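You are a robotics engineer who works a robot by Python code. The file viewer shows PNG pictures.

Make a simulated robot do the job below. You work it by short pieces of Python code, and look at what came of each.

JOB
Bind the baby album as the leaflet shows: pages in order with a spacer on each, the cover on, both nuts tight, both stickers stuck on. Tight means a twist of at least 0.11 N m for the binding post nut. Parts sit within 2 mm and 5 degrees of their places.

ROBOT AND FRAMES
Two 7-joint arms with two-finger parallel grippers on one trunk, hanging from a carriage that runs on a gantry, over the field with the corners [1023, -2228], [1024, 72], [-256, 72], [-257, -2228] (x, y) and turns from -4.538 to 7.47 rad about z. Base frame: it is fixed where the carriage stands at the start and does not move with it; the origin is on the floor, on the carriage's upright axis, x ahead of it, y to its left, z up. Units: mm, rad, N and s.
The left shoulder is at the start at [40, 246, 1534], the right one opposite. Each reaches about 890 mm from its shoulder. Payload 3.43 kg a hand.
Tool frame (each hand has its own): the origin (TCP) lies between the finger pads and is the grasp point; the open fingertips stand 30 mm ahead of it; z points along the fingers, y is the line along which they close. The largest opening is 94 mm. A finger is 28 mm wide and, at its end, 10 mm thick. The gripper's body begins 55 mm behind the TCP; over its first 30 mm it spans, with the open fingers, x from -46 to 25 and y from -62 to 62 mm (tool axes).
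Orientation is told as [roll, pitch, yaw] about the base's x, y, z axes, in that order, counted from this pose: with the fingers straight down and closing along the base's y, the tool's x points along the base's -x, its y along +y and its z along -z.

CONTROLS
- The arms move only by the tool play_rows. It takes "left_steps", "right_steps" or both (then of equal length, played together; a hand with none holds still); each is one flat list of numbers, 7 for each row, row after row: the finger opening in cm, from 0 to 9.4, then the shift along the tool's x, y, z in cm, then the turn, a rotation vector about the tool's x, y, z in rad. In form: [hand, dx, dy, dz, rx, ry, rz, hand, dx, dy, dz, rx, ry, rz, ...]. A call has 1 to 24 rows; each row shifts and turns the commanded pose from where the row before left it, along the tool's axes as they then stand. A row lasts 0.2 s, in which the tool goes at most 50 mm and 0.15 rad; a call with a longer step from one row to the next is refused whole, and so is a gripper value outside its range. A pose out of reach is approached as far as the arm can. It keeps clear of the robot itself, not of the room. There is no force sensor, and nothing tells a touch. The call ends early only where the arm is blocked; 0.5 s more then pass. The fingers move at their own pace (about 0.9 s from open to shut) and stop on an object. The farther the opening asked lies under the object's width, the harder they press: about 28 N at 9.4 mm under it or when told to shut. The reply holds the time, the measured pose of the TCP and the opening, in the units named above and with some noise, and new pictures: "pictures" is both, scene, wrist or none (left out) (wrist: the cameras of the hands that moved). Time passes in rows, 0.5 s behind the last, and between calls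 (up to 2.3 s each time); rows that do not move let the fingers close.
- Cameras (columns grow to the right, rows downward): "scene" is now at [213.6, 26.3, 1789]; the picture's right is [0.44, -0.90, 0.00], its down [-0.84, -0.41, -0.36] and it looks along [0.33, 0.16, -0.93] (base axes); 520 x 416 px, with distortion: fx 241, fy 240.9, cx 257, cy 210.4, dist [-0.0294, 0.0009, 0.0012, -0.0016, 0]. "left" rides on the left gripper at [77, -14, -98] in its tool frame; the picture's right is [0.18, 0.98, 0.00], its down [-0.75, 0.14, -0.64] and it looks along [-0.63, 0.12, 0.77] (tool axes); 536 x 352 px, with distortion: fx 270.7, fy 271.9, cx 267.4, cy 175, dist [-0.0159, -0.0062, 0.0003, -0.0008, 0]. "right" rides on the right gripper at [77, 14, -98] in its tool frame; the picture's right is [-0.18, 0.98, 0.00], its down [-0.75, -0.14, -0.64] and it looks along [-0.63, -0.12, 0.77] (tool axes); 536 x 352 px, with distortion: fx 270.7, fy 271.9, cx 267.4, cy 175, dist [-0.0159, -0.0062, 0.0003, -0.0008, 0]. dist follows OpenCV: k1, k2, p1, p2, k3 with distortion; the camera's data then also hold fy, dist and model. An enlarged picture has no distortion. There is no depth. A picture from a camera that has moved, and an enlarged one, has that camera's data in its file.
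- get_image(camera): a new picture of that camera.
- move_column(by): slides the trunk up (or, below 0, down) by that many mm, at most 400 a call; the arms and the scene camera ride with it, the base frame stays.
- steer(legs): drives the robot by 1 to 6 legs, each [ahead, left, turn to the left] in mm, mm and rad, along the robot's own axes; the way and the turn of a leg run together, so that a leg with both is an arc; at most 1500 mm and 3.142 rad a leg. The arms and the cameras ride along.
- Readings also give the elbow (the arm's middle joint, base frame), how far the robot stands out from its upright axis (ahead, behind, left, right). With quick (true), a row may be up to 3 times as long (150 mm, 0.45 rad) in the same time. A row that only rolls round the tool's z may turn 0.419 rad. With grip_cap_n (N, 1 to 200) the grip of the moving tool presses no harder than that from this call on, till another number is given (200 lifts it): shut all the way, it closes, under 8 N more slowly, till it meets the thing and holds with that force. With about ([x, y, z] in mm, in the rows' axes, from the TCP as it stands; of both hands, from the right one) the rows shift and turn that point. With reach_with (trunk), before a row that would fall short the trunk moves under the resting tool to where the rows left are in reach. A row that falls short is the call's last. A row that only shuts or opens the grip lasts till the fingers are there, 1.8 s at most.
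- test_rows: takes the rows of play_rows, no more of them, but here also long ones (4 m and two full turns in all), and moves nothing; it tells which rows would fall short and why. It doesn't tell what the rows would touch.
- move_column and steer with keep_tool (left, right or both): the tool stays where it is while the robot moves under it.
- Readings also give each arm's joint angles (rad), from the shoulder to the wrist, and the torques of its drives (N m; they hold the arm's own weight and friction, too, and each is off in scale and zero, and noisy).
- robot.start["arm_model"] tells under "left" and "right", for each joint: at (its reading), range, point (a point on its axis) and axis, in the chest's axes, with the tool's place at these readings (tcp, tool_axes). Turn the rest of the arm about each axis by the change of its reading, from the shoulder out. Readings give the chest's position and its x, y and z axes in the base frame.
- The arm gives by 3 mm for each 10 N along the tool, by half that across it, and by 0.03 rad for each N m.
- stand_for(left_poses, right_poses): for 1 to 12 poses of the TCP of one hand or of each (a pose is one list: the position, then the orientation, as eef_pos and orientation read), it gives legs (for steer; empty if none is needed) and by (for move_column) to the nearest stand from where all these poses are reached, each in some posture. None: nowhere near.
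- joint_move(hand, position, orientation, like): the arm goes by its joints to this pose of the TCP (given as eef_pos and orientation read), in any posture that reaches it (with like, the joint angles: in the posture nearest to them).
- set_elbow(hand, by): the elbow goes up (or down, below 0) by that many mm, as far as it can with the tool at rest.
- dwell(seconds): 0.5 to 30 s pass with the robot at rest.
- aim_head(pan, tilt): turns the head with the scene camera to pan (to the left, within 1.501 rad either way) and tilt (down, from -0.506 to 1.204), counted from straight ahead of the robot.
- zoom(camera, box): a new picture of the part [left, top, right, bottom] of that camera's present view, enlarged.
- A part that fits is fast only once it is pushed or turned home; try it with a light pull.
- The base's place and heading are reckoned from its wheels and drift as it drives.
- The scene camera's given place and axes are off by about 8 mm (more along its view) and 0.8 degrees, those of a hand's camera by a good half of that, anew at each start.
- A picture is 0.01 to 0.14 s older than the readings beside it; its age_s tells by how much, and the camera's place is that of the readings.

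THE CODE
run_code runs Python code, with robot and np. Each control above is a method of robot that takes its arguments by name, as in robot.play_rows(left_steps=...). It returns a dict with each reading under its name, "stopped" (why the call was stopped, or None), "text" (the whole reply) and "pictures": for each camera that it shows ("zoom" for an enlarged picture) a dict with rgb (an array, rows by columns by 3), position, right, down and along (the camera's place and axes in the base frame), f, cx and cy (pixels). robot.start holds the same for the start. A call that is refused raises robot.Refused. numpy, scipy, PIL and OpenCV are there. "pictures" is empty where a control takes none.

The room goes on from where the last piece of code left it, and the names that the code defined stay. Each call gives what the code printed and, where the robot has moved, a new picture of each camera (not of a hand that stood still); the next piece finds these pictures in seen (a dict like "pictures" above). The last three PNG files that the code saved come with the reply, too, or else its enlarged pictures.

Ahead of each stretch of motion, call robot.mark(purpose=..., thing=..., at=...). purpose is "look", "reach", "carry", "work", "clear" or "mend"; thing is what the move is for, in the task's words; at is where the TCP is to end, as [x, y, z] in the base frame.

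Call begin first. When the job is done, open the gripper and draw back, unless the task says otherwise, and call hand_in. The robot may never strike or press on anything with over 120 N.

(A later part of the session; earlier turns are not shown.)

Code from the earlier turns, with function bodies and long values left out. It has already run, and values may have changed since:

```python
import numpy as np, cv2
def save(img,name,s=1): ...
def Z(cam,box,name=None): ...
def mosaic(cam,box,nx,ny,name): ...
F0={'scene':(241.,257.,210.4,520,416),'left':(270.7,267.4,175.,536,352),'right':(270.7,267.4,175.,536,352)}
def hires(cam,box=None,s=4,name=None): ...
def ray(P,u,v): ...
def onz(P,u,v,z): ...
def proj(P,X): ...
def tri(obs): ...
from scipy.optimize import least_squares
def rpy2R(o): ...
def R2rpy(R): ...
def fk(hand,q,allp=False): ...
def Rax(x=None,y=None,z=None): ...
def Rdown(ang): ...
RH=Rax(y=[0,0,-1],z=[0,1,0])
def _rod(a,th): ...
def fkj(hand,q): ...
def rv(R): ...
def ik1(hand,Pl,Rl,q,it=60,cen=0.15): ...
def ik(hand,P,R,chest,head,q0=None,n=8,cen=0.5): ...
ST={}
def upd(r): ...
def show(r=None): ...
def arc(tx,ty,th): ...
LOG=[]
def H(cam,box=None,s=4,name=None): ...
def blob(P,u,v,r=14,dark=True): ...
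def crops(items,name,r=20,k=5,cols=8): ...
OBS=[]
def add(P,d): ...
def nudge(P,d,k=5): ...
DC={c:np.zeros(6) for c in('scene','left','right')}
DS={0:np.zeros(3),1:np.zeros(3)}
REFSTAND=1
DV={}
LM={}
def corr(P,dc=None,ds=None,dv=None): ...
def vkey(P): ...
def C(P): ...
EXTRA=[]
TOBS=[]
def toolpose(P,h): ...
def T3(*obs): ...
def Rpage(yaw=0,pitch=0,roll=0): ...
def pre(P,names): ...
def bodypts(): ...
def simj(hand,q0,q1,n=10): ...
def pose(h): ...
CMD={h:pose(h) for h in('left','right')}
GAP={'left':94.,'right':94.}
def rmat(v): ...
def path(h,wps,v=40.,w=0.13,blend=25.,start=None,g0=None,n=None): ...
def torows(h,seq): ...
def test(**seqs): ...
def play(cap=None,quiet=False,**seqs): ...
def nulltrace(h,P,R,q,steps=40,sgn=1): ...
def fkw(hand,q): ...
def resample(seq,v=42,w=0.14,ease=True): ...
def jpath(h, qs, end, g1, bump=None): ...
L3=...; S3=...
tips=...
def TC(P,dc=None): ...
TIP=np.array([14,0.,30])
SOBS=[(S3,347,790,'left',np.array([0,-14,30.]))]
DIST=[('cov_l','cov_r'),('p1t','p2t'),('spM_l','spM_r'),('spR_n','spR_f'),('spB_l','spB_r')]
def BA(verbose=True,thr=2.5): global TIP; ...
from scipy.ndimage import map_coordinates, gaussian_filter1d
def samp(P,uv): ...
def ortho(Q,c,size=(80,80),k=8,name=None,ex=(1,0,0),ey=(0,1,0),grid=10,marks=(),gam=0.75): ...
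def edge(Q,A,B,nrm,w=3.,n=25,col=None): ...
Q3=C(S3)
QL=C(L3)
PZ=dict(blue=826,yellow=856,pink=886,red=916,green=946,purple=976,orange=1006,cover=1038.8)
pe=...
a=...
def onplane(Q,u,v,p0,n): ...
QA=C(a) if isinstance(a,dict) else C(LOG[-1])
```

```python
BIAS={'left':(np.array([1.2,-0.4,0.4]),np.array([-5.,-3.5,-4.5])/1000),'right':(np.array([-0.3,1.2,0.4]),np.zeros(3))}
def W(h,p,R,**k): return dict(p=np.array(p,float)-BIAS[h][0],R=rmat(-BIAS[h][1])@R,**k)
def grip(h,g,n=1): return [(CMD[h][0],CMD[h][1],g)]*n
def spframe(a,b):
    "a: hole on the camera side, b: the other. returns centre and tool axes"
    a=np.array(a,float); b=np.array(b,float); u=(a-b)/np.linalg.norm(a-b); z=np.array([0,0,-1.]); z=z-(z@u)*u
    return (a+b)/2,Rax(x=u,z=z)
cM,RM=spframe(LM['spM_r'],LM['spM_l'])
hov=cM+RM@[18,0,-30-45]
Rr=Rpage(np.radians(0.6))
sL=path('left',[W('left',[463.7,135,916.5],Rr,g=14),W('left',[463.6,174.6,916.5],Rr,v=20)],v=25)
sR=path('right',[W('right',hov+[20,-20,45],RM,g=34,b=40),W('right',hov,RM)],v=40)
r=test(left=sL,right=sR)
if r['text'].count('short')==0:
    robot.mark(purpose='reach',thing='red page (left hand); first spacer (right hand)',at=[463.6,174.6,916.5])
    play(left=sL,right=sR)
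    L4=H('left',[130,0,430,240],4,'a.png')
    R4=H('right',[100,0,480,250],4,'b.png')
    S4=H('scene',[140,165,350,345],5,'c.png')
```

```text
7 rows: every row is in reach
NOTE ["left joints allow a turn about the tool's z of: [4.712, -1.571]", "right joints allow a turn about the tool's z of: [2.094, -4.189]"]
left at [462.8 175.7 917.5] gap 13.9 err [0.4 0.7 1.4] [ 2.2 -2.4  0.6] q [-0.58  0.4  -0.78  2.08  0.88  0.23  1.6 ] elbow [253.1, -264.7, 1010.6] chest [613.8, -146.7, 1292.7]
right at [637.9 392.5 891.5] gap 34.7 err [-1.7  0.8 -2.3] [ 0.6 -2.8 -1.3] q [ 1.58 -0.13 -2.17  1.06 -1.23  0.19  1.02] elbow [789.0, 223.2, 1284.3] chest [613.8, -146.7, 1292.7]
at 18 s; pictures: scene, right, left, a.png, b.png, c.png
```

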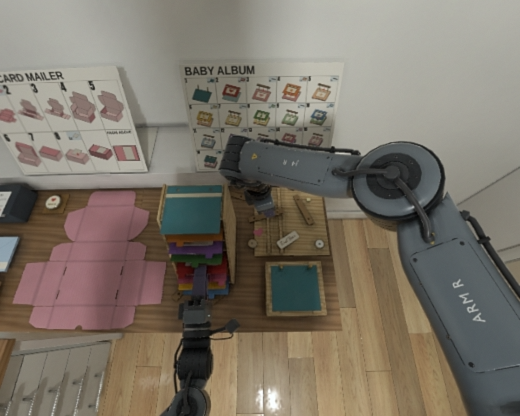

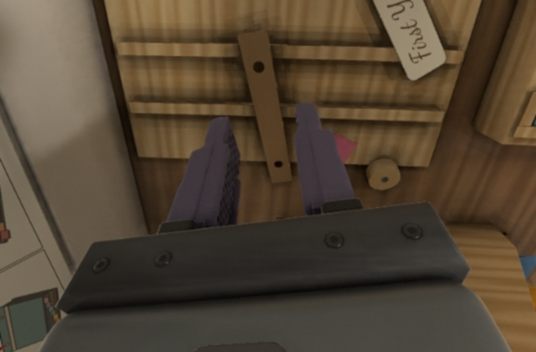

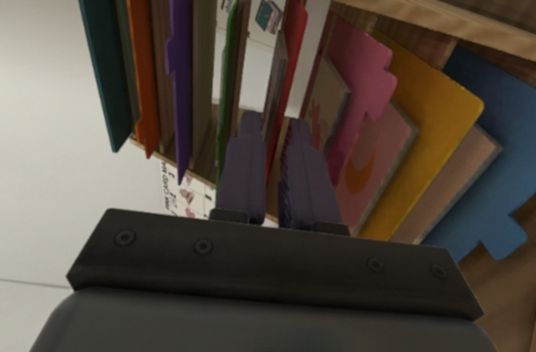

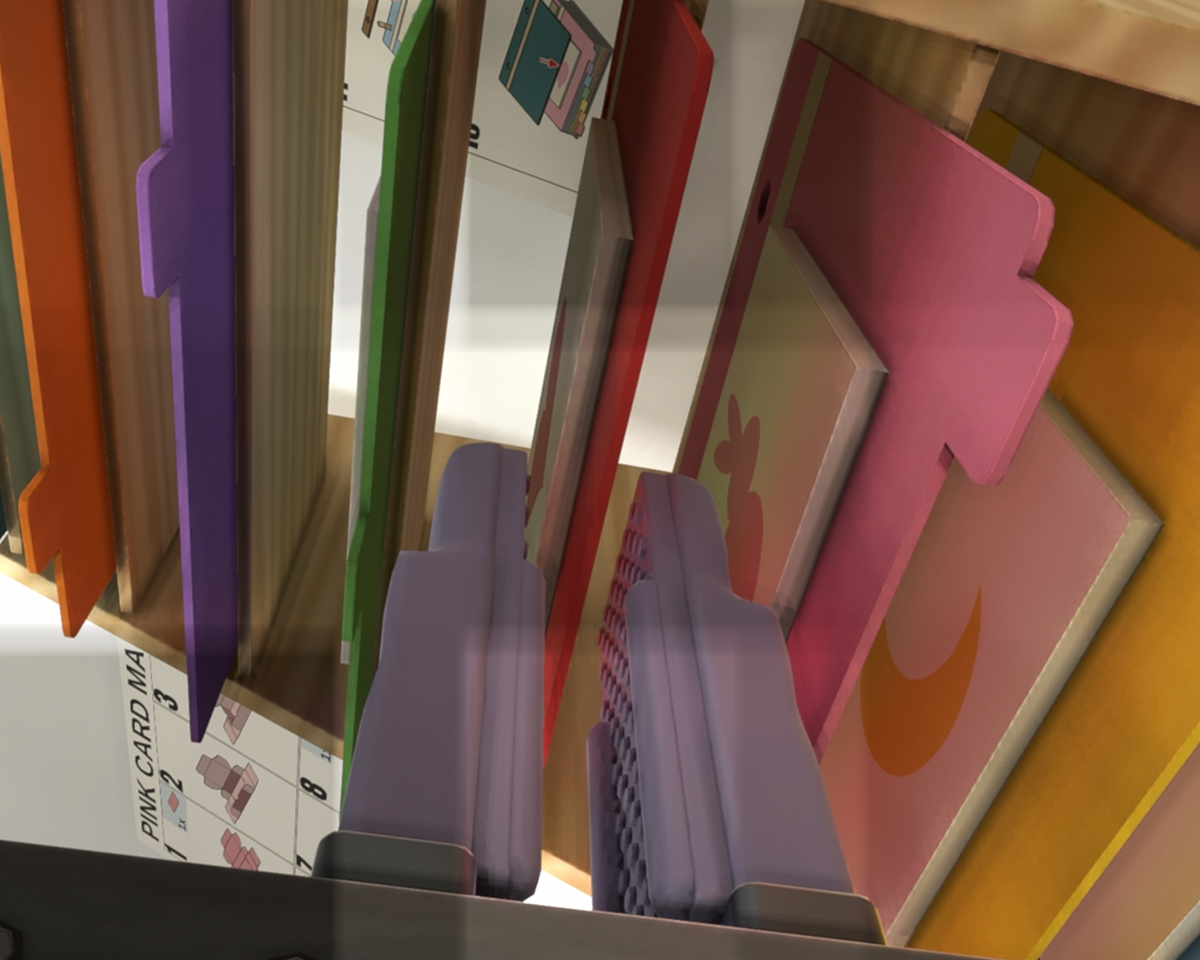

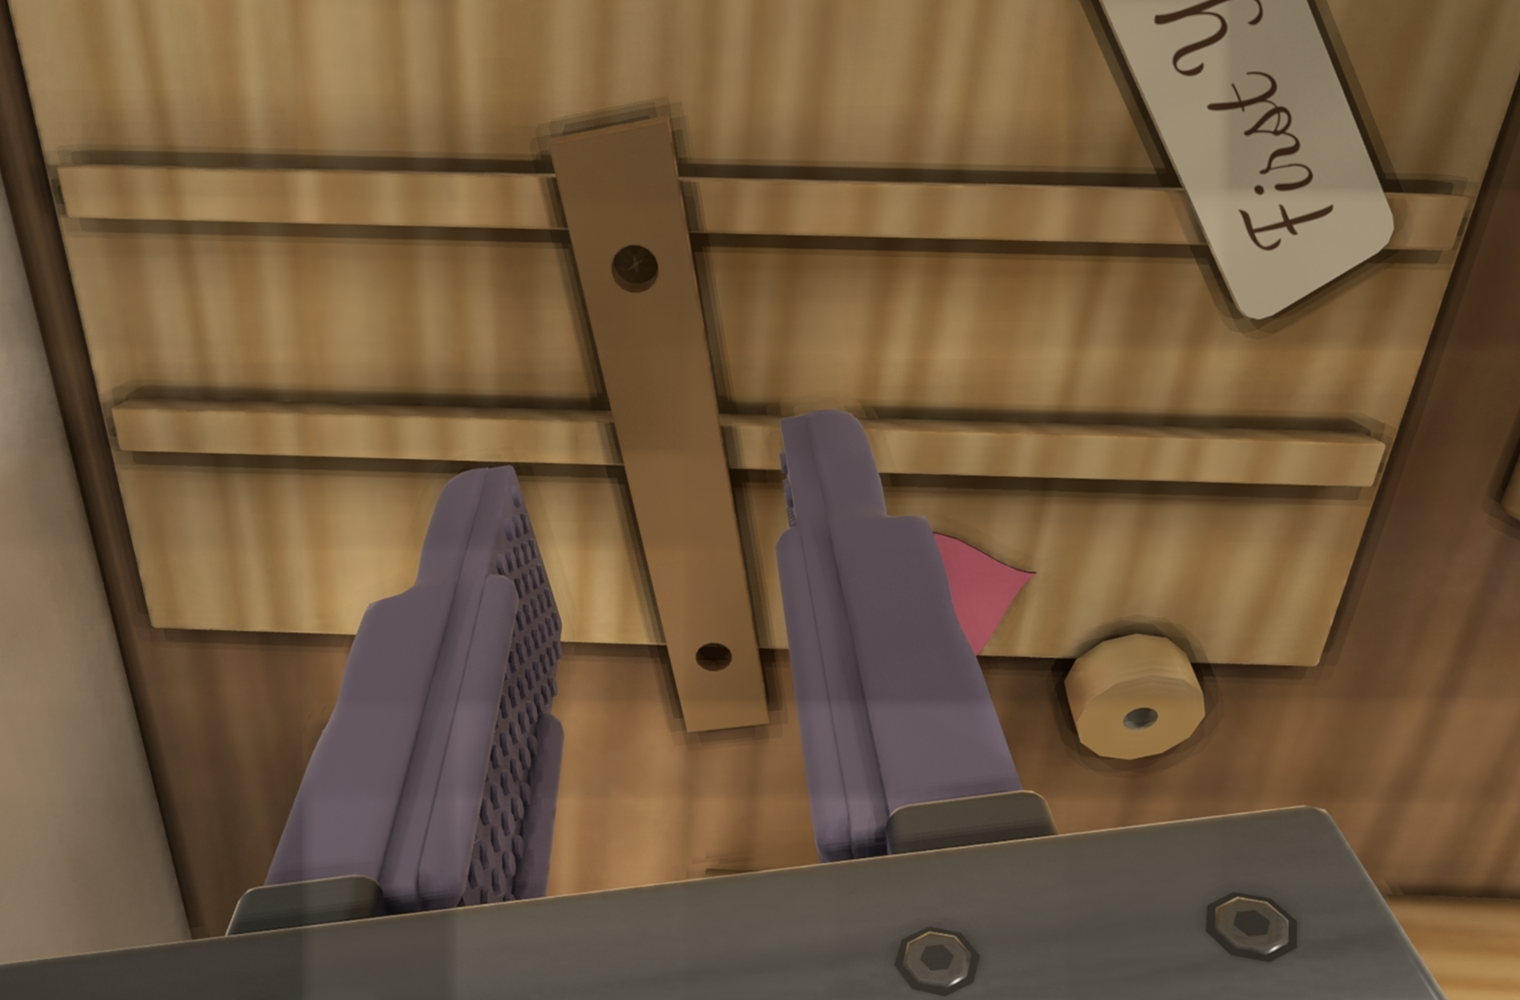

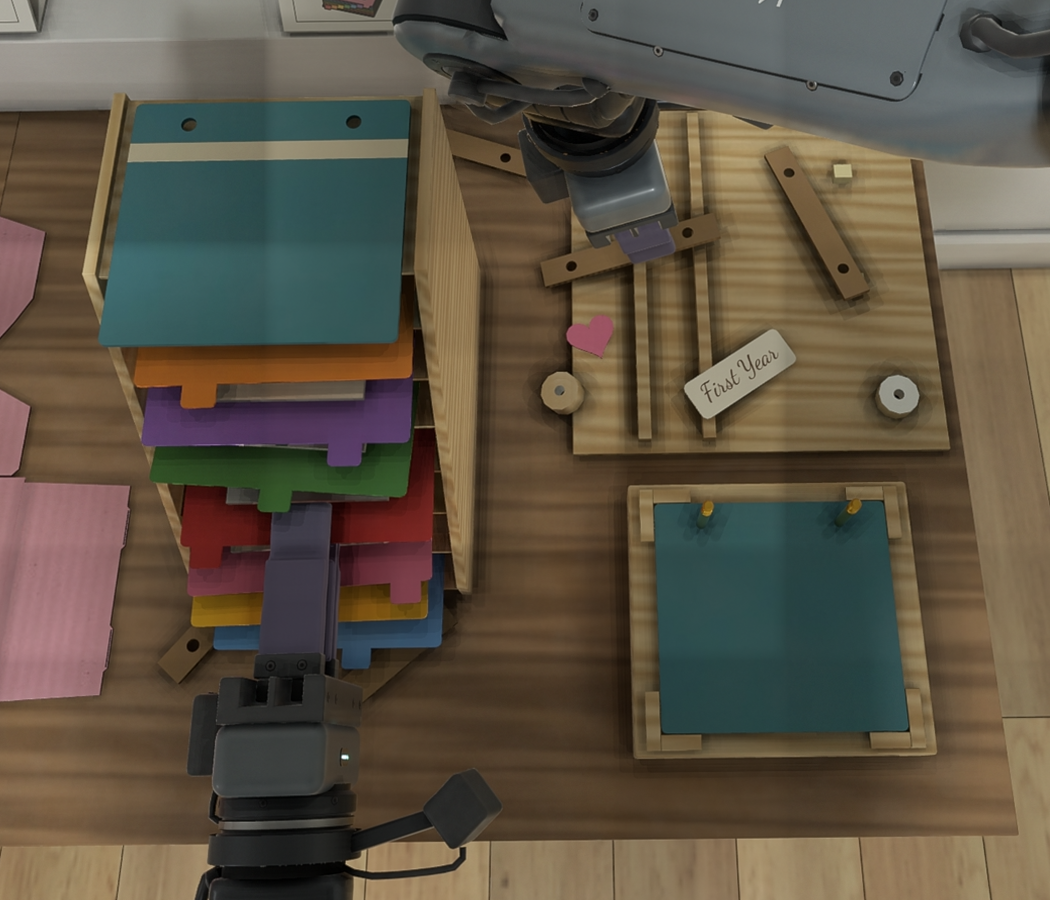

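```python
def resect(P,d,sp=1.0,sr=0.0015,verbose=True):
    X=np.array([LM[k] if isinstance(k,str) else k for k in d]); uv=np.array([blob(P,*v) if len(v)==3 else v for v in d.values()],float)
    sg=np.maximum(0.13*P['f']/F0[P['cam']][0],0.2*P['f']/np.linalg.norm(X-P['position'],axis=1))[:,None]
    f=lambda x:np.r_[((proj(corr(P,dv=x/[1,1,1,500,500,500]),X)-uv)/sg).ravel(),x[:3]/sp,x[3:]/500/sr]
    s=least_squares(f,np.zeros(6),loss='soft_l1'); DV[vkey(P)]=s.x/[1,1,1,500,500,500]
    if verbose: print('resect',s.x[:3].round(2),(s.x[3:]*2).round(1),'res',np.linalg.norm(s.fun[:-6].reshape(-1,2),axis=1).round(1))
    return C(P)
def camtool(P):
    "tool pose in the world, from the corrected hand camera"
    Q=C(P); T=TC(P); R=np.c_[Q['right'],Q['down'],Q['along']]@np.c_[T['right'],T['down'],T['along']].T
    return Q['position']-R@T['position'],R
d={'spM_r':(635,268,32),'spM_l':(713,657,26),'nutB':(1140,717,26),'bd_fl':(1318,665),'bd_bl':(152,627),'rail1':(1378,463),'rail1b':(117,428),'rail2':(1459,222),'rail2b':(62,192)}
add(R4,d); Q=resect(R4,d)
p,R=camtool(R4); print('right tool',p,'cmd',CMD['right'][0],p-CMD['right'][0],rv(R@CMD['right'][1].T)*1000)
for k in('spM_r','spM_l'): print(k,R.T@(LM[k]-p))
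n=-RM[:,2]
cs=[onplane(Q,u,v,cM,n) for u,v in((551,141),(669,117),(768,722),(689,731))]; print([ (RM.T@(c-cM)).round(1) for c in cs])
T=TC(L4)
for u,v in((713,62),(660,262),(600,530),(546,762)): print('red lower edge in tool',onplane(T,u,v,[0,0,12.5],[0,0,1.]).round(2))
for u,v in((700,55),(648,262)): print('red upper edge in tool',onplane(T,u,v,[0,0,12.5],[0,0,1.]).round(2))
print('photo',onplane(T,613,232,[0,0,34],[0,0,1.]).round(2),onplane(T,632,237,[0,0,34],[0,0,1.]).round(2))
p,R=camtool(L4); print('left tool',p,p-CMD['left'][0],rv(R@CMD['left'][1].T)*1000)
# spacer thickness from the earlier side view
Q=C(LOG[20]); top=onz(Q,700,1261,803.6); print(top,onplane(Q,730,1265,top,[np.sin(.67),-np.cos(.67),0])); top=onz(Q,843,172,803.6); print(top,onplane(Q,875,178,top,[np.sin(.67),-np.cos(.67),0]))
crops([(f"{o[0]} {o[1]['id']}",)+o[1:] for o in OBS if o[1] is R4],'a.png',r=33,k=3)
```

```text
resect [0.22 0.01 0.22] [-0.8  0.2 -2.6] res [0.4 0.3 0.9 0.7 0.5 0.7 1.2 0.4 1.3]
right tool [639.278 392.203 892.372] cmd [639.585 391.713 893.813] [-0.307  0.49  -1.441] [-1.162 -3.253 -1.024]
spM_r [22.305 -0.852 73.294]
spM_l [-57.69   -0.801  73.057]
[array([60.3, -8.4, -0. ]), array([60.3,  9.5, -0. ]), array([-59.9,   8.8,   0. ]), array([-59.4,  -8.5,   0. ])]
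red lower edge in tool [64.27  1.54 12.5 ]
red lower edge in tool [45.89  1.08 12.5 ]
red lower edge in tool [13.72  1.58 12.5 ]
red lower edge in tool [-25.36   1.9   12.5 ]
red upper edge in tool [64.6   0.21 12.5 ]
red upper edge in tool [45.67 -0.14 12.5 ]
photo [41.97 -2.1  34.  ] [41.82  0.28 34.  ]
left tool [465.788 174.374 917.456] [ 3.388 -0.626  1.356] [ 0.972 -3.771  0.624]
[437.859  84.112 803.6  ] [437.821  84.083 799.959]
[530.725 160.738 803.6  ] [530.827 160.819 799.652]
at 18 s; pictures: a.png
```

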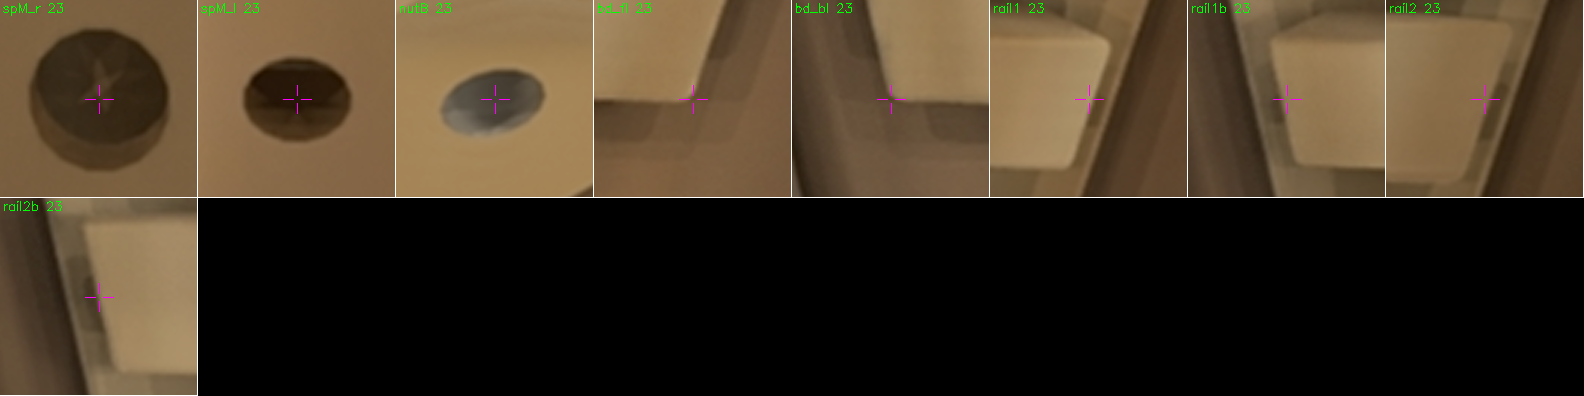

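```python
def rel(h,d=(0,0,0),r=(0,0,0),**k):
    p,R=CMD[h]; return dict(p=p+R@np.array(d,float),R=R@rmat(r),**k)
def relw(h,d=(0,0,0),r=(0,0,0),**k):
    p,R=CMD[h]; return dict(p=p+np.array(d,float),R=rmat(r)@R,**k)
robot.mark(purpose='reach',thing='red page (left hand); first spacer (right hand)',at=list(cM+RM@[18,0,-26.3]))
sR=path('right',[rel('right',[0,-0.8,46.8],g=28)],v=14)
sR=sR+[sR[-1]]+[(sR[-1][0],sR[-1][1],0.)]
play(right=sR,left=grip('left',GAP['left'],len(sR)-1)+grip('left',0.))
L5=H('left',[130,0,430,240],3,'a.png')
R5=H('right',[130,0,430,240],4,'b.png')
```

```text
NOTE ["left joints allow a turn about the tool's z of: [4.712, -1.571]", "right joints allow a turn about the tool's z of: [2.269, -4.189]"]
right at [648.  394.7 847.5] gap 16.9 err [-0.9  0.3 -0.5] [ 0.2 -0.8 -2.3] q [ 1.49 -0.15 -2.22  0.95 -1.17  0.17  0.97] elbow [784.8, 221.8, 1248.8] chest [613.8, -146.7, 1292.7]
left at [462.7 175.4 917.3] gap 0.5 err [0.3 0.4 1.2] [-1.8 -4.5 -1.4] q [-0.58  0.4  -0.78  2.08  0.88  0.23  1.6 ] elbow [253.1, -264.7, 1010.6] chest [613.8, -146.7, 1292.7]
at 20 s; pictures: scene, right, left, a.png, b.png
```

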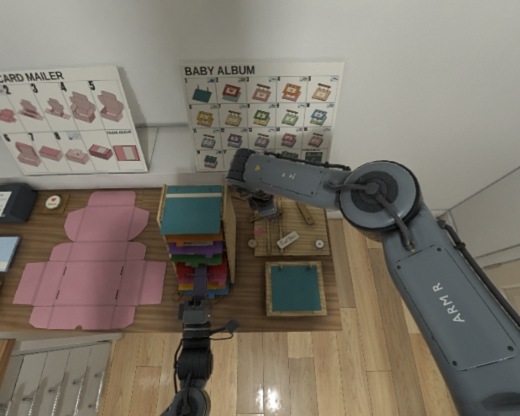

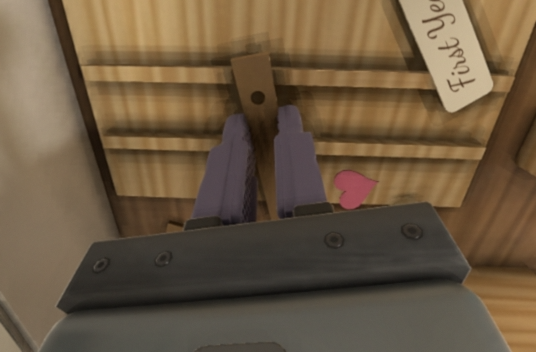

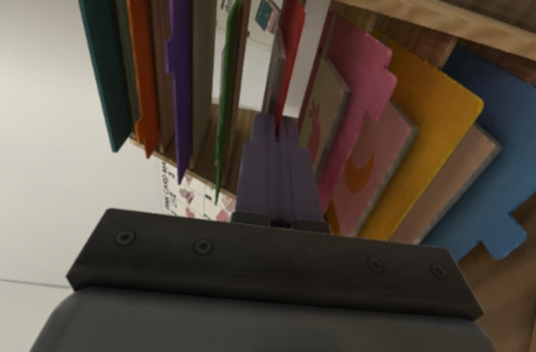

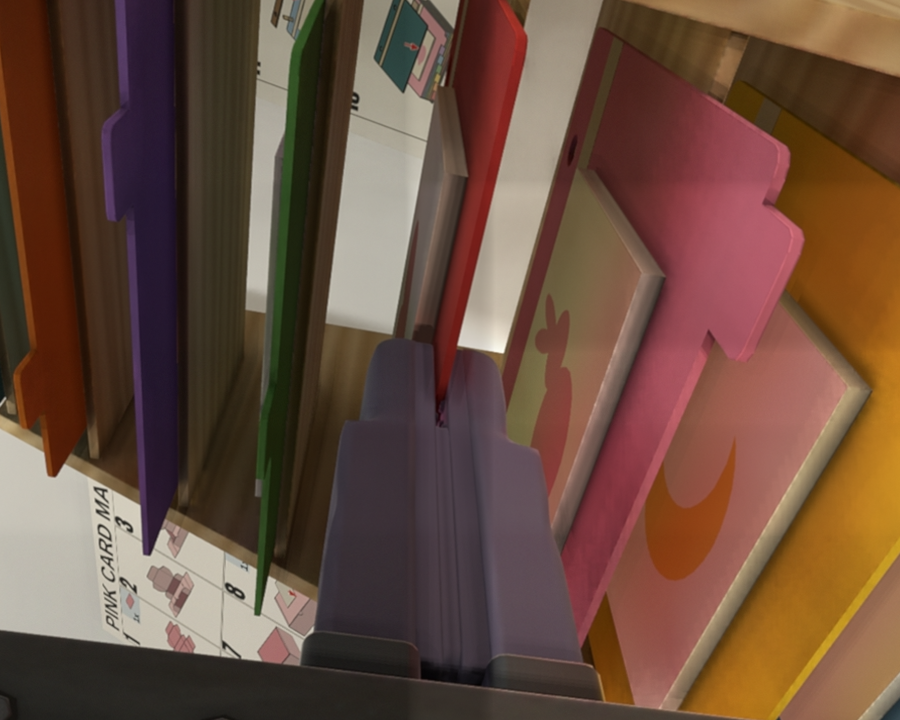

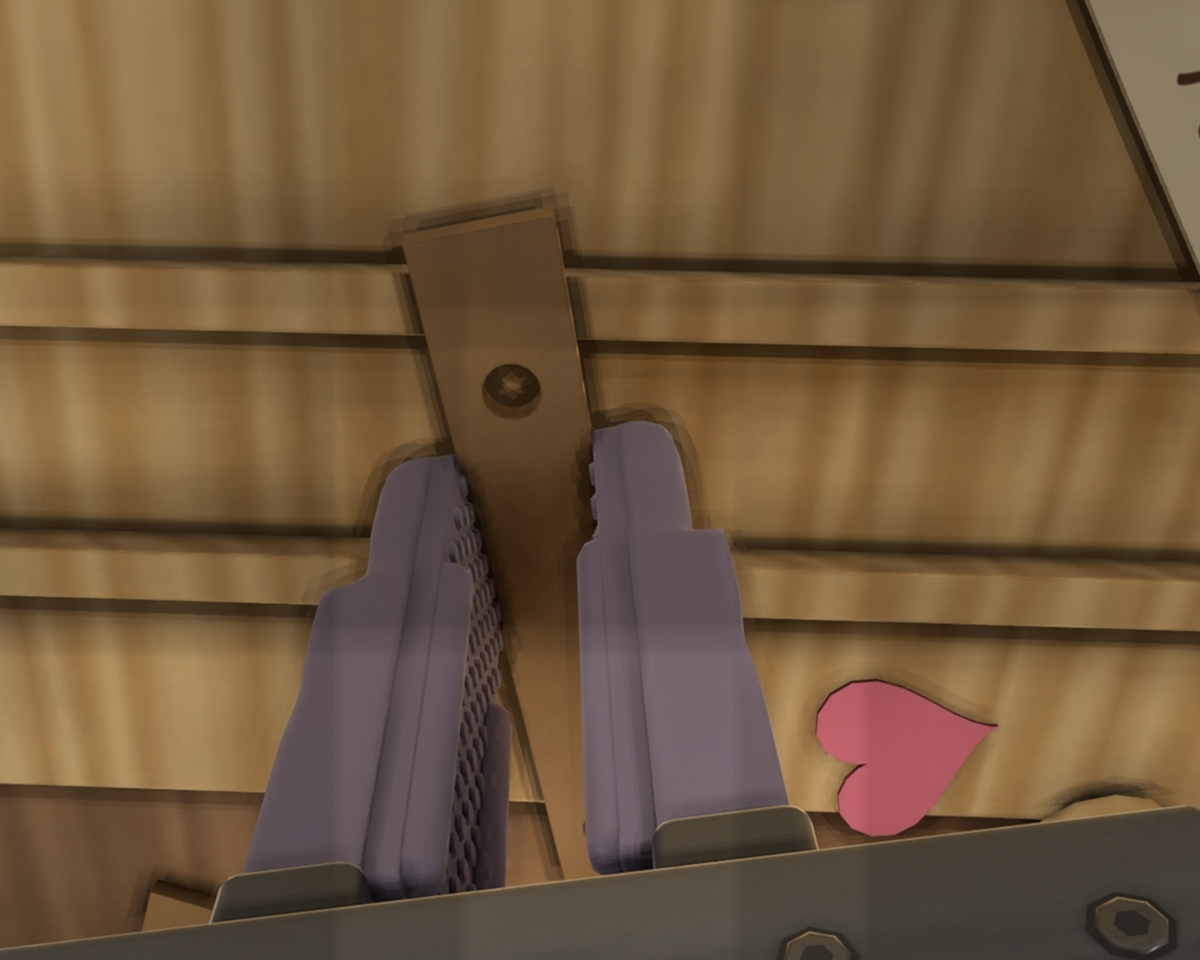

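```python
print('wall edge',[onplane(Q3,u,v,[535.5,0,0],[1,0,0.]).round() for u,v in((505,322),(535,520),(553,650),(558,706))])
BIAS['left']=(np.array([1.3,0.2,1.1]),np.array([-0.5,-3.8,-0.5])/1000)
BIAS['right']=(np.array([-0.6,0.6,-0.6]),np.array([0,-1.5,-1.3])/1000)
PC=(LM['p1t']+LM['p2t'])/2; print(PC)
WAIT=np.array([760,282,962.])
p0,R0_=CMD['left']
sL=path('left',[relw('left',[0,-8,2.5],v=10,b=4),relw('left',[1,-120,3],v=32,b=25),W('left',[620,62,914],RH,b=40),W('left',[PC[0],86,899],RH,v=25)],v=40)
sR=path('right',[rel('right',[0,0,-45],v=25),W('right',WAIT,Rdown(0))],v=25)
r=test(left=sL,right=sR)
if r['text'].count('short')==0:
    robot.mark(purpose='carry',thing='red page',at=[PC[0],86,899])
    play(left=sL,right=sR)
    S6=H('scene',[250,235,350,335],8,'a.png')
    R6=H('right',[200,30,500,240],5,'b.png')
    L6=H('left',[130,0,430,240],3,'c.png')
```

```text
wall edge [array([ 536.,  288., 1039.]), array([536., 241., 928.]), array([536., 200., 843.]), array([536., 178., 814.])]
[714.301 209.995 889.773]
14 rows: every row is in reach
NOTE ["left joints allow a turn about the tool's z of: [4.538, 0.0]", "right joints allow a turn about the tool's z of: [1.571, -4.538]"]
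left at [713.1  85.3 899.2] gap 0.5 err [ 0.1 -0.5  1.3] [ 3.7 -1.8  0.9] q [-0.44 -0.12 -1.28  1.49  1.26  0.46  1.52] elbow [439.2, -239.5, 984.6] chest [614.1, -147.8, 1291.2]
right at [760.  282.8 961.1] gap 16.9 err [-0.6  1.4 -1.5] [ 2.  -4.5  1.3] q [ 1.74  0.54 -2.    1.94 -1.2   0.02  1.36] elbow [1011.2, 198.2, 1327.2] chest [614.1, -147.8, 1291.2]
at 24 s; pictures: scene, right, left, a.png, b.png, c.png
```

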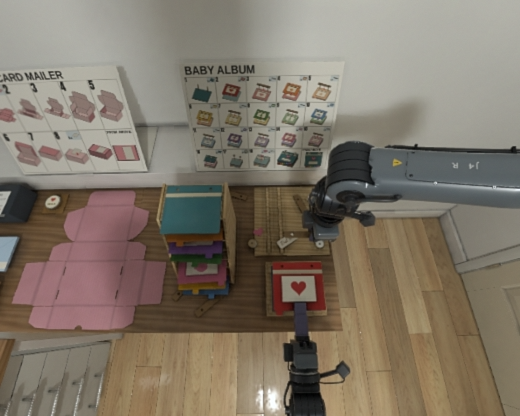

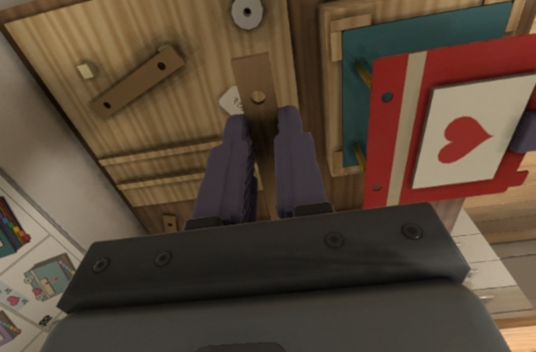

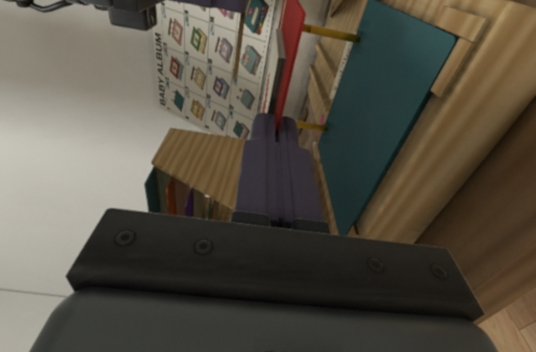

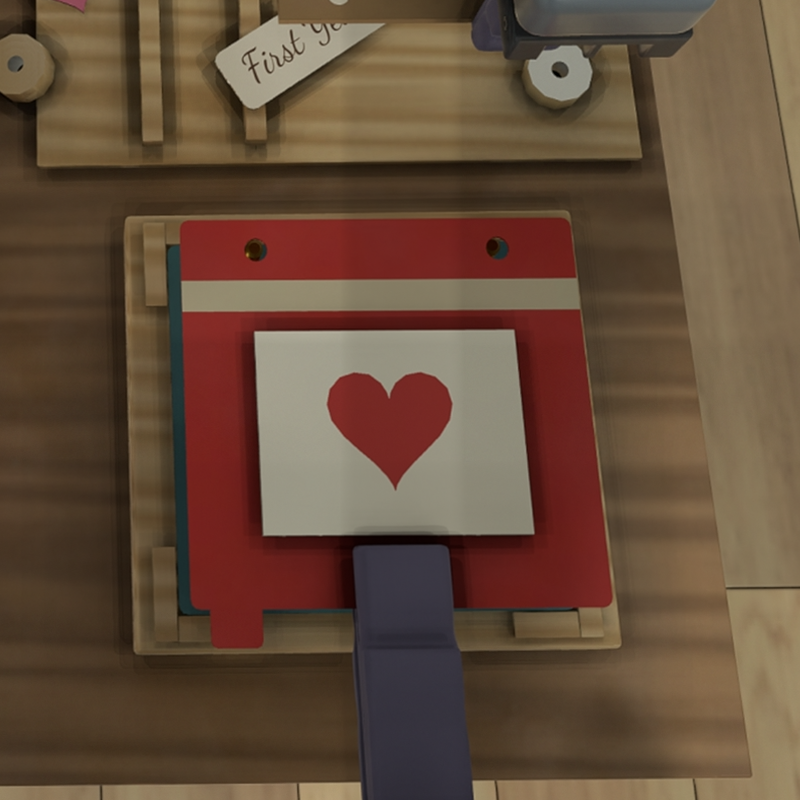

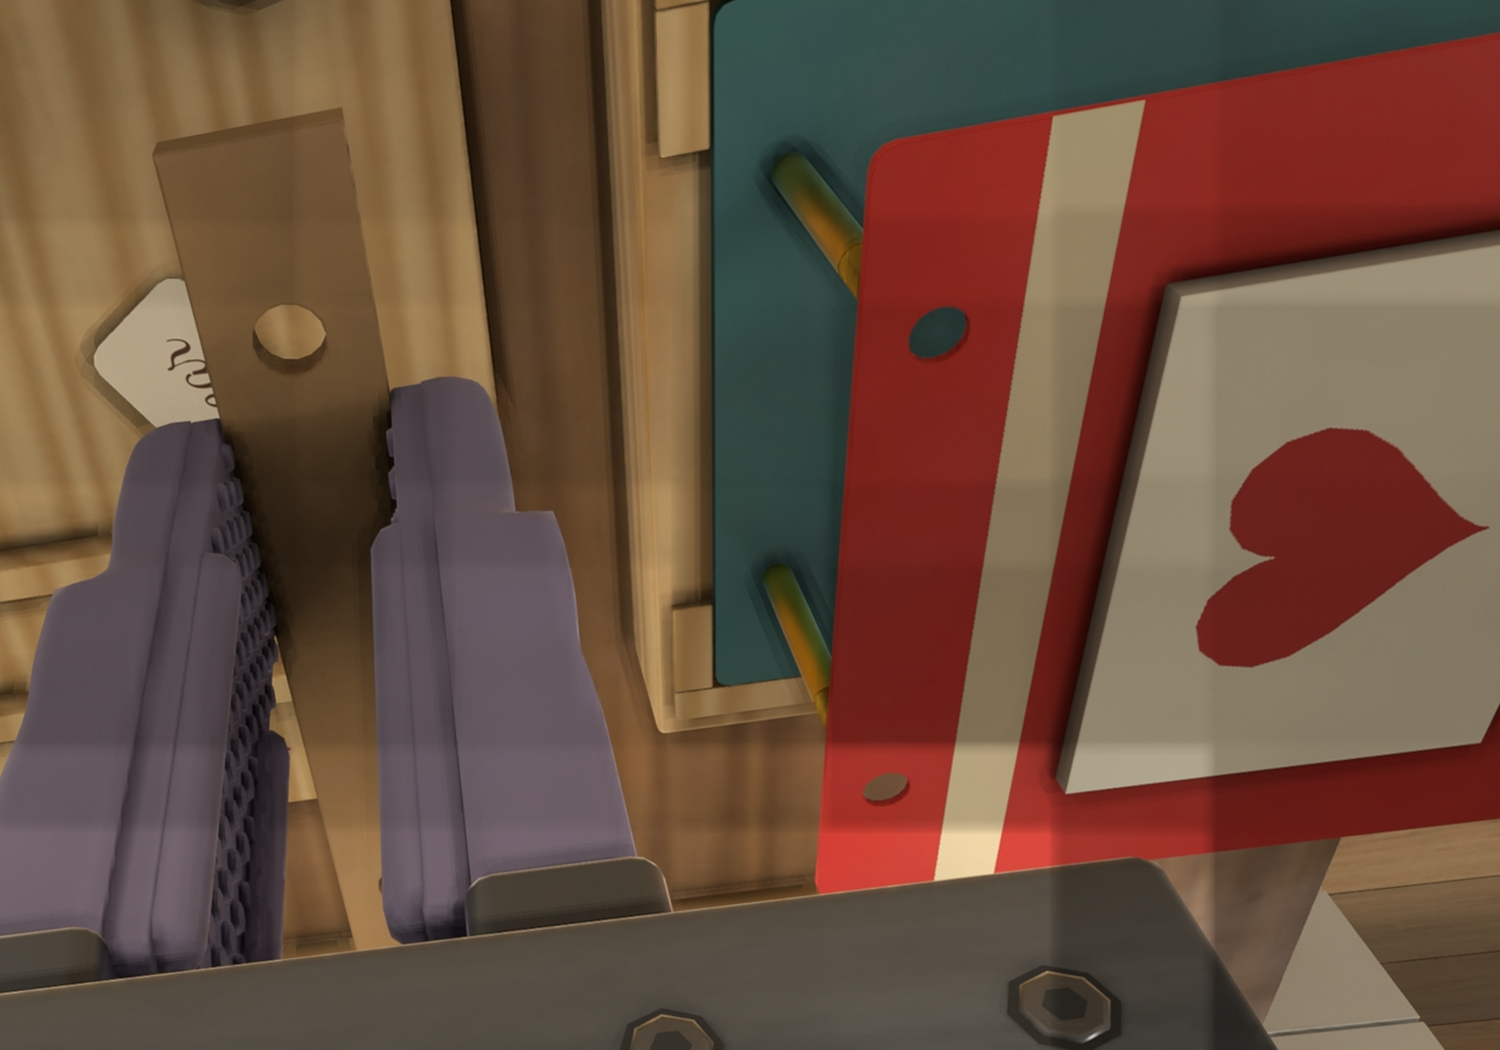

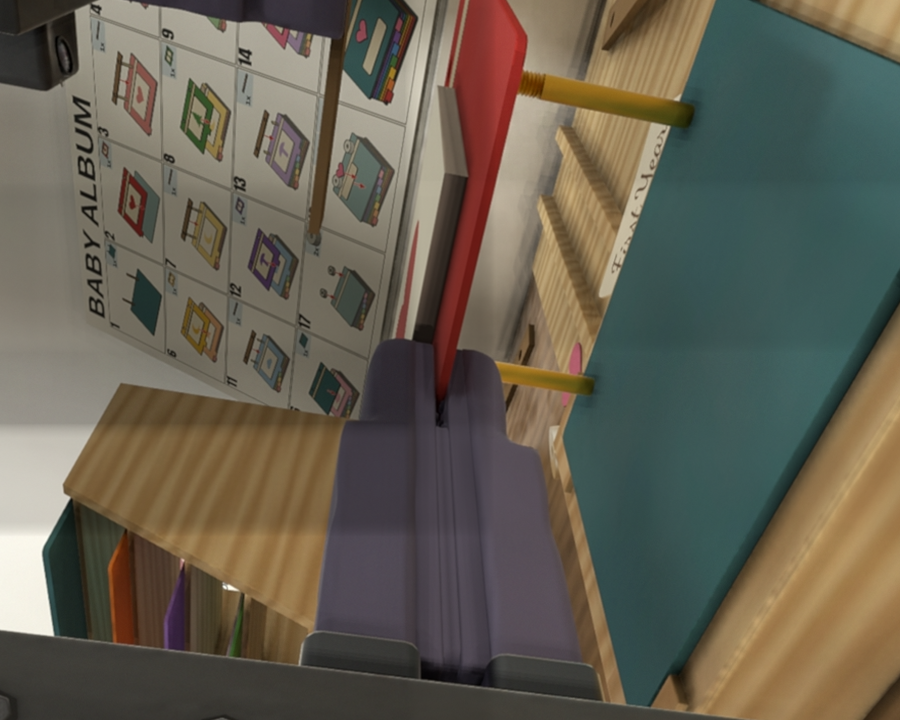

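```python
def circ(Q,c,r=3.6,w=1.8,ex=(1,0,0),ey=(0,1,0),it=3,fixr=False,arc=None,first=True):
    c=np.array(c,float); ex=np.array(ex,float); ey=np.array(ey,float)
    th=np.linspace(0,2*np.pi,48,endpoint=False) if arc is None else np.linspace(arc[0],arc[1],36)
    for _ in range(it):
        o=np.arange(r+w,max(r-w,0.3),-0.04); D=np.cos(th)[:,None]*ex+np.sin(th)[:,None]*ey
        I=samp(Q,proj(Q,c+o[None,:,None]*D[:,None,:])); G=np.linalg.norm(gaussian_filter1d(I,3,axis=1,order=1),axis=2); G[:,:3]=0; G[:,-3:]=0
        rr=[]
        for g in G:
            pk=np.where((g[1:-1]>=g[:-2])&(g[1:-1]>=g[2:])&(g[1:-1]>(0.35 if first else 0.99)*g.max()))[0]; rr.append(o[pk[0]+1] if len(pk) else r)
        rr=np.array(rr); x=rr*np.cos(th); y=rr*np.sin(th)
        s=least_squares(lambda q:np.hypot(x-q[0],y-q[1])-(r if fixr else q[2]),[0,0,r],loss='cauchy',f_scale=0.12)
        c=c+s.x[0]*ex+s.x[1]*ey
        if not fixr: r=s.x[2]
        w=max(w*0.7,1.0)
    return c,round(float(r),2),round(float(np.median(np.abs(s.fun))),2)
# automatic resection of the scene camera: match patches of a reference picture on known planes
def matchpts(P,Pref,pts,half=9,k=6,srch=5):
    Q=C(P); Qr=C(Pref); out=[]
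    for X in pts:
        X=np.array(X,float); uv=proj(Q,X); h,w=P['rgb'].shape[:2]
        if not(30<uv[0]<w-30 and 30<uv[1]<h-30): continue
        g=lambda im:(lambda a:a-cv2.GaussianBlur(a,(0,0),2.5*k))(cv2.cvtColor(im,cv2.COLOR_RGB2GRAY).astype(np.float32))
        t=g(ortho(Qr,X,(2*half,2*half),k,grid=0,gam=1)); im=g(ortho(Q,X,(2*(half+srch),2*(half+srch)),k,grid=0,gam=1))
        m=cv2.matchTemplate(im,t,cv2.TM_CCOEFF_NORMED); _,sc,_,(u,v)=cv2.minMaxLoc(m)
        if sc>0.8 and 0<u<m.shape[1]-1 and 0<v<m.shape[0]-1:
            du=0.5*(m[v,u-1]-m[v,u+1])/(m[v,u-1]-2*m[v,u]+m[v,u+1]); dv=0.5*(m[v-1,u]-m[v+1,u])/(m[v-1,u]-2*m[v,u]+m[v+1,u])
            out.append((tuple(X),tuple(proj(Q,X+[(u+du)/k-srch,-((v+dv)/k-srch),0])),sc))
    return out
REFPTS=[LM[k] for k in('bd_fl','bd_fr','rail1','rail2','bd_bl','bd_br','cube','rail1b','rail2b')]+[np.array(x,float) for x in([637.5,230.5,837.1],[790.5,230.5,837.1],[637.5,88.5,837.1],[790.5,88.5,837.1],[536,180,812],[841,44,800])]
def sres(P,verbose=True):
    m=matchpts(P,S3,REFPTS); 
    if verbose: print(len(m),'refs',end=' ')
    return resect(P,{a:b for a,b,c in m},verbose=verbose)
Q6=sres(S6)
print('scene hole guess',onz(Q6,255,249,900),onz(Q6,497,247,900))
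for z in(899,901):
    print(z,[circ(Q6,onz(Q6,u,v,z)) for u,v in((255,249),(497,247))])
QR=resect(R6,{'bk_bl':(712,686),'bk_br':(714,1),(674.3,210,836.8):(779,578),(754.3,210,836.8):(791,171)})
hl=[]
for (u,v),(u2,v2) in(((255,249),(886,788)),((497,247),(939,334))):
    a=circ(Q6,onz(Q6,u,v,900))[0]; b=circ(QR,onz(QR,u2,v2,900)); print(b); X,e=tri([(Q6,*proj(Q6,a)),(QR,*proj(QR,b[0]))]); print('hole',X,e); hl.append(X)
print(np.linalg.norm(hl[0]-hl[1]))
ims=[ortho(Q6,LM[k]*[1,1,0]+[0,0,900],(16,16),25,grid=0,marks=[(*h_,3.6),(*onz(Q6,*proj(Q6,LM[k]),900),2.3)]) for k,h_ in zip(('p1t','p2t'),hl)]
save(np.hstack(ims),'a.png')
ortho(Q6,[714,160,900],(160,150),6,'b.png')
```

```text
7 refs resect [0.1  0.18 0.34] [ 0.4 -0.1  0.3] res [0.2 0.2 0.3 0.4 0.  0.3 0.3]
scene hole guess [673.496 207.264 900.   ] [753.685 206.91  900.   ]
899 [(array([673.706, 207.356, 899.   ]), 3.74, 0.05), (array([753.817, 206.915, 899.   ]), 3.7, 0.06)]
901 [(array([673.524, 206.953, 901.   ]), 3.72, 0.06), (array([753.383, 206.509, 901.   ]), 3.68, 0.05)]
resect [ 1.14  0.72 -1.28] [ 0.6 -0.3  0.5] res [6.3 0.8 4.1 1.5]
(array([674.069, 207.625, 900.   ]), 3.71, 0.01)
hole [673.618 207.351 899.494] [0.1, 0.1]
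(array([753.844, 207.143, 900.   ]), 3.71, 0.04)
hole [753.649 206.888 899.515] [0.09, 0.09]
80.03270622608821
at 24 s; pictures: a.png, b.png
```

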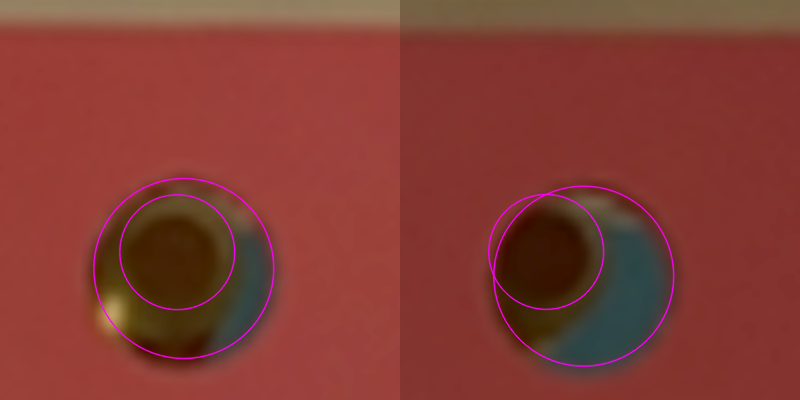

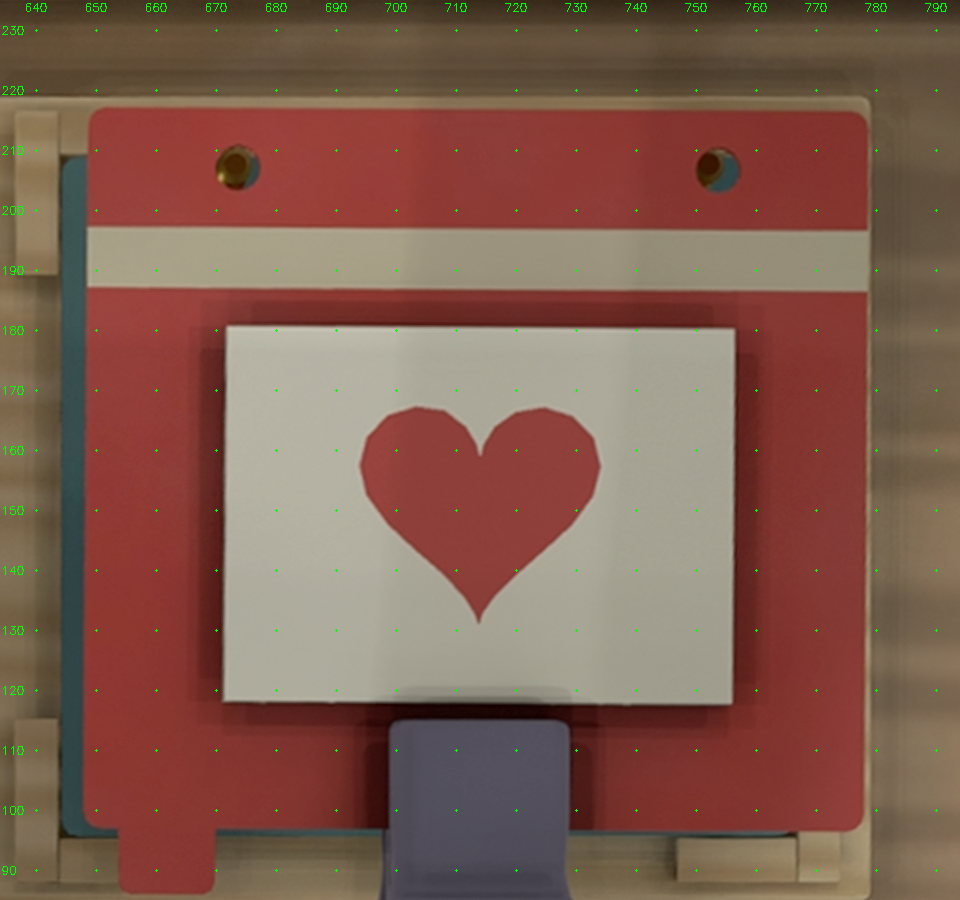

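```python
def about(h,c,d=(0,0,0),r=(0,0,0),base=None,**k):
    "shift the world point c (riding with the tool) by d and turn about it by r"
    p,R=CMD[h] if base is None else base; M=rmat(r); c=np.array(c,float)
    return dict(p=c+np.array(d,float)+M@(p-c),R=M@R,**k)
def align(hl):
    hc=(hl[0]+hl[1])/2; dy=np.arctan2(*(LM['p2t']-LM['p1t'])[[1,0]])-np.arctan2(*(hl[1]-hl[0])[[1,0]])
    return hc,np.array([PC[0]-hc[0],PC[1]-hc[1],0]),dy
hc,d,dyaw=align(hl); print(hc,d,dyaw)
robot.mark(purpose='carry',thing='red page',at=[714.3,88,884])
sL=path('left',[about('left',hc,d+[0,0,-4],[0,0,dyaw],t=1.2,b=0),about('left',hc,d+[0,0,-15],[0,0,dyaw],v=6)])
play(left=sL)
S7=H('scene',[250,235,350,335],8,'a.png'); R7=H('right',[300,30,500,220],5,'b.png')
Q7=sres(S7)
print([circ(Q7,[*LM[k][:2],884.5]) for k in('p1t','p2t')])
```

```text
[713.633 207.12  899.504] [0.668 2.875 0.   ] 0.003827567630607904
NOTE ["left joints allow a turn about the tool's z of: [4.538, -0.175]"]
left at [714.7  88.7 885.6] gap 0.6 err [0.6 0.  2.7] [18.7 -3.7  0.2] q [-0.32 -0.13 -1.39  1.36  1.42  0.37  1.65] elbow [441.5, -202.8, 973.8] chest [611.8, -147.0, 1291.2]
7 refs resect [0.04 0.1  0.27] [ 0.2 -0.   0.3] res [0.3 0.2 0.4 0.5 0.1 0.2 0.3]
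[(array([674.754, 211.056, 884.5  ]), 2.66, 0.27), (array([753.644, 209.111, 884.5  ]), 5.93, 0.09)]
at 26 s; pictures: scene, left, a.png, b.png
```

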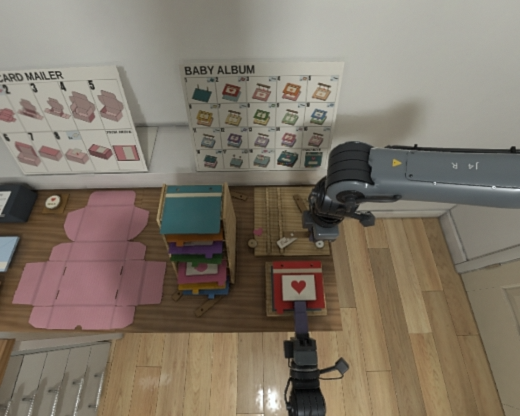

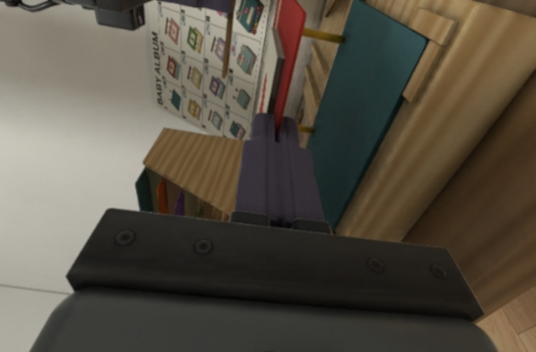

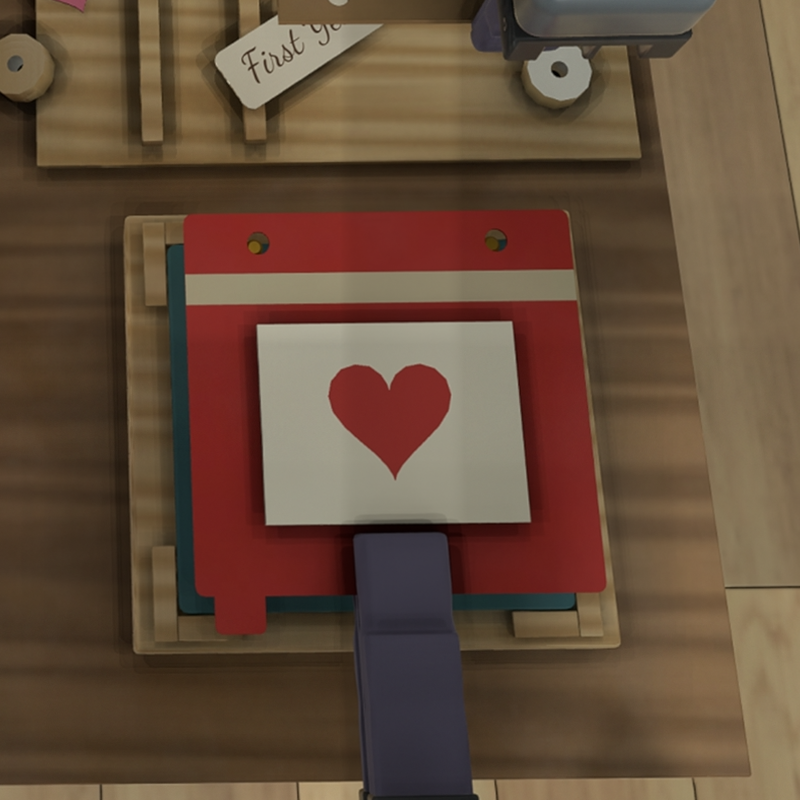

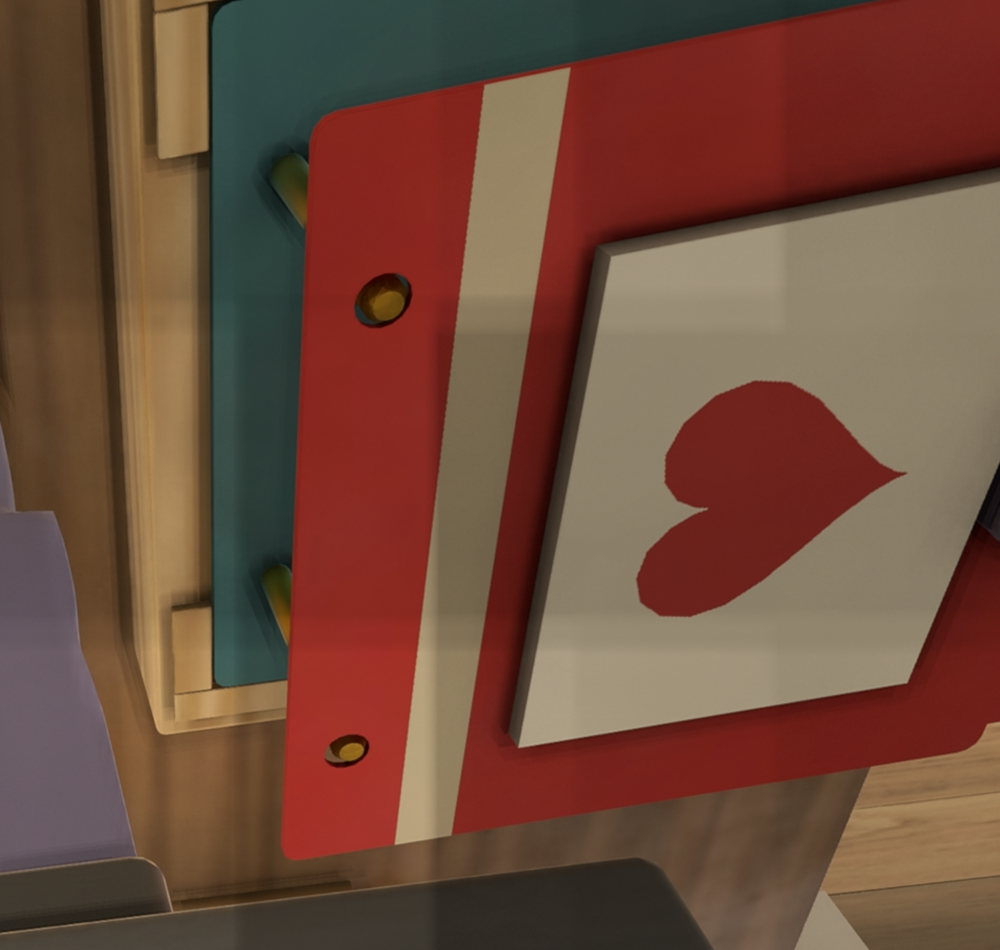

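```python
R7['position'],R6['position']
QR=C(R7); print(R7['position'],R6['position'])
QR=resect(R7,{'bk_bl':(212,686),'bk_br':(214,1),(674.3,210,836.8):(279,578),(754.3,210,836.8):(291,171)},verbose=False)
hl=[]
for (u,v),(u2,v2) in(((258,243),(346,751)),((496,240),(383,300))):
    a=circ(Q7,onz(Q7,u,v,890.5),r=3.7,w=1.2); b=circ(QR,onz(QR,u2,v2,890.5),r=3.7,w=1.2); X,e=tri([(Q7,*proj(Q7,a[0])),(QR,*proj(QR,b[0]))]); print(a,b,'hole',X,e); hl.append(X)
ims=[ortho(Q,LM[k]+[0,0,0.],(16,16),25,grid=0,marks=[(*LM[k],1.7)]) for Q in(Q7,QR) for k in ('p1t','p2t')]
save(np.hstack(ims),'a.png')
```

```text
[ 835.3  269.4 1059.1] [ 835.1  269.5 1059.2]
(array([675.585, 211.216, 890.5  ]), 3.8, 0.05) (array([674.855, 211.43 , 890.5  ]), 3.68, 0.08) hole [675.43  211.361 890.946] [0.26, 0.26]
(array([755.732, 211.263, 890.5  ]), 3.83, 0.09) (array([755.085, 211.355, 890.5  ]), 3.69, 0.04) hole [755.481 211.344 891.017] [0.23, 0.23]
at 26 s; pictures: a.png
```

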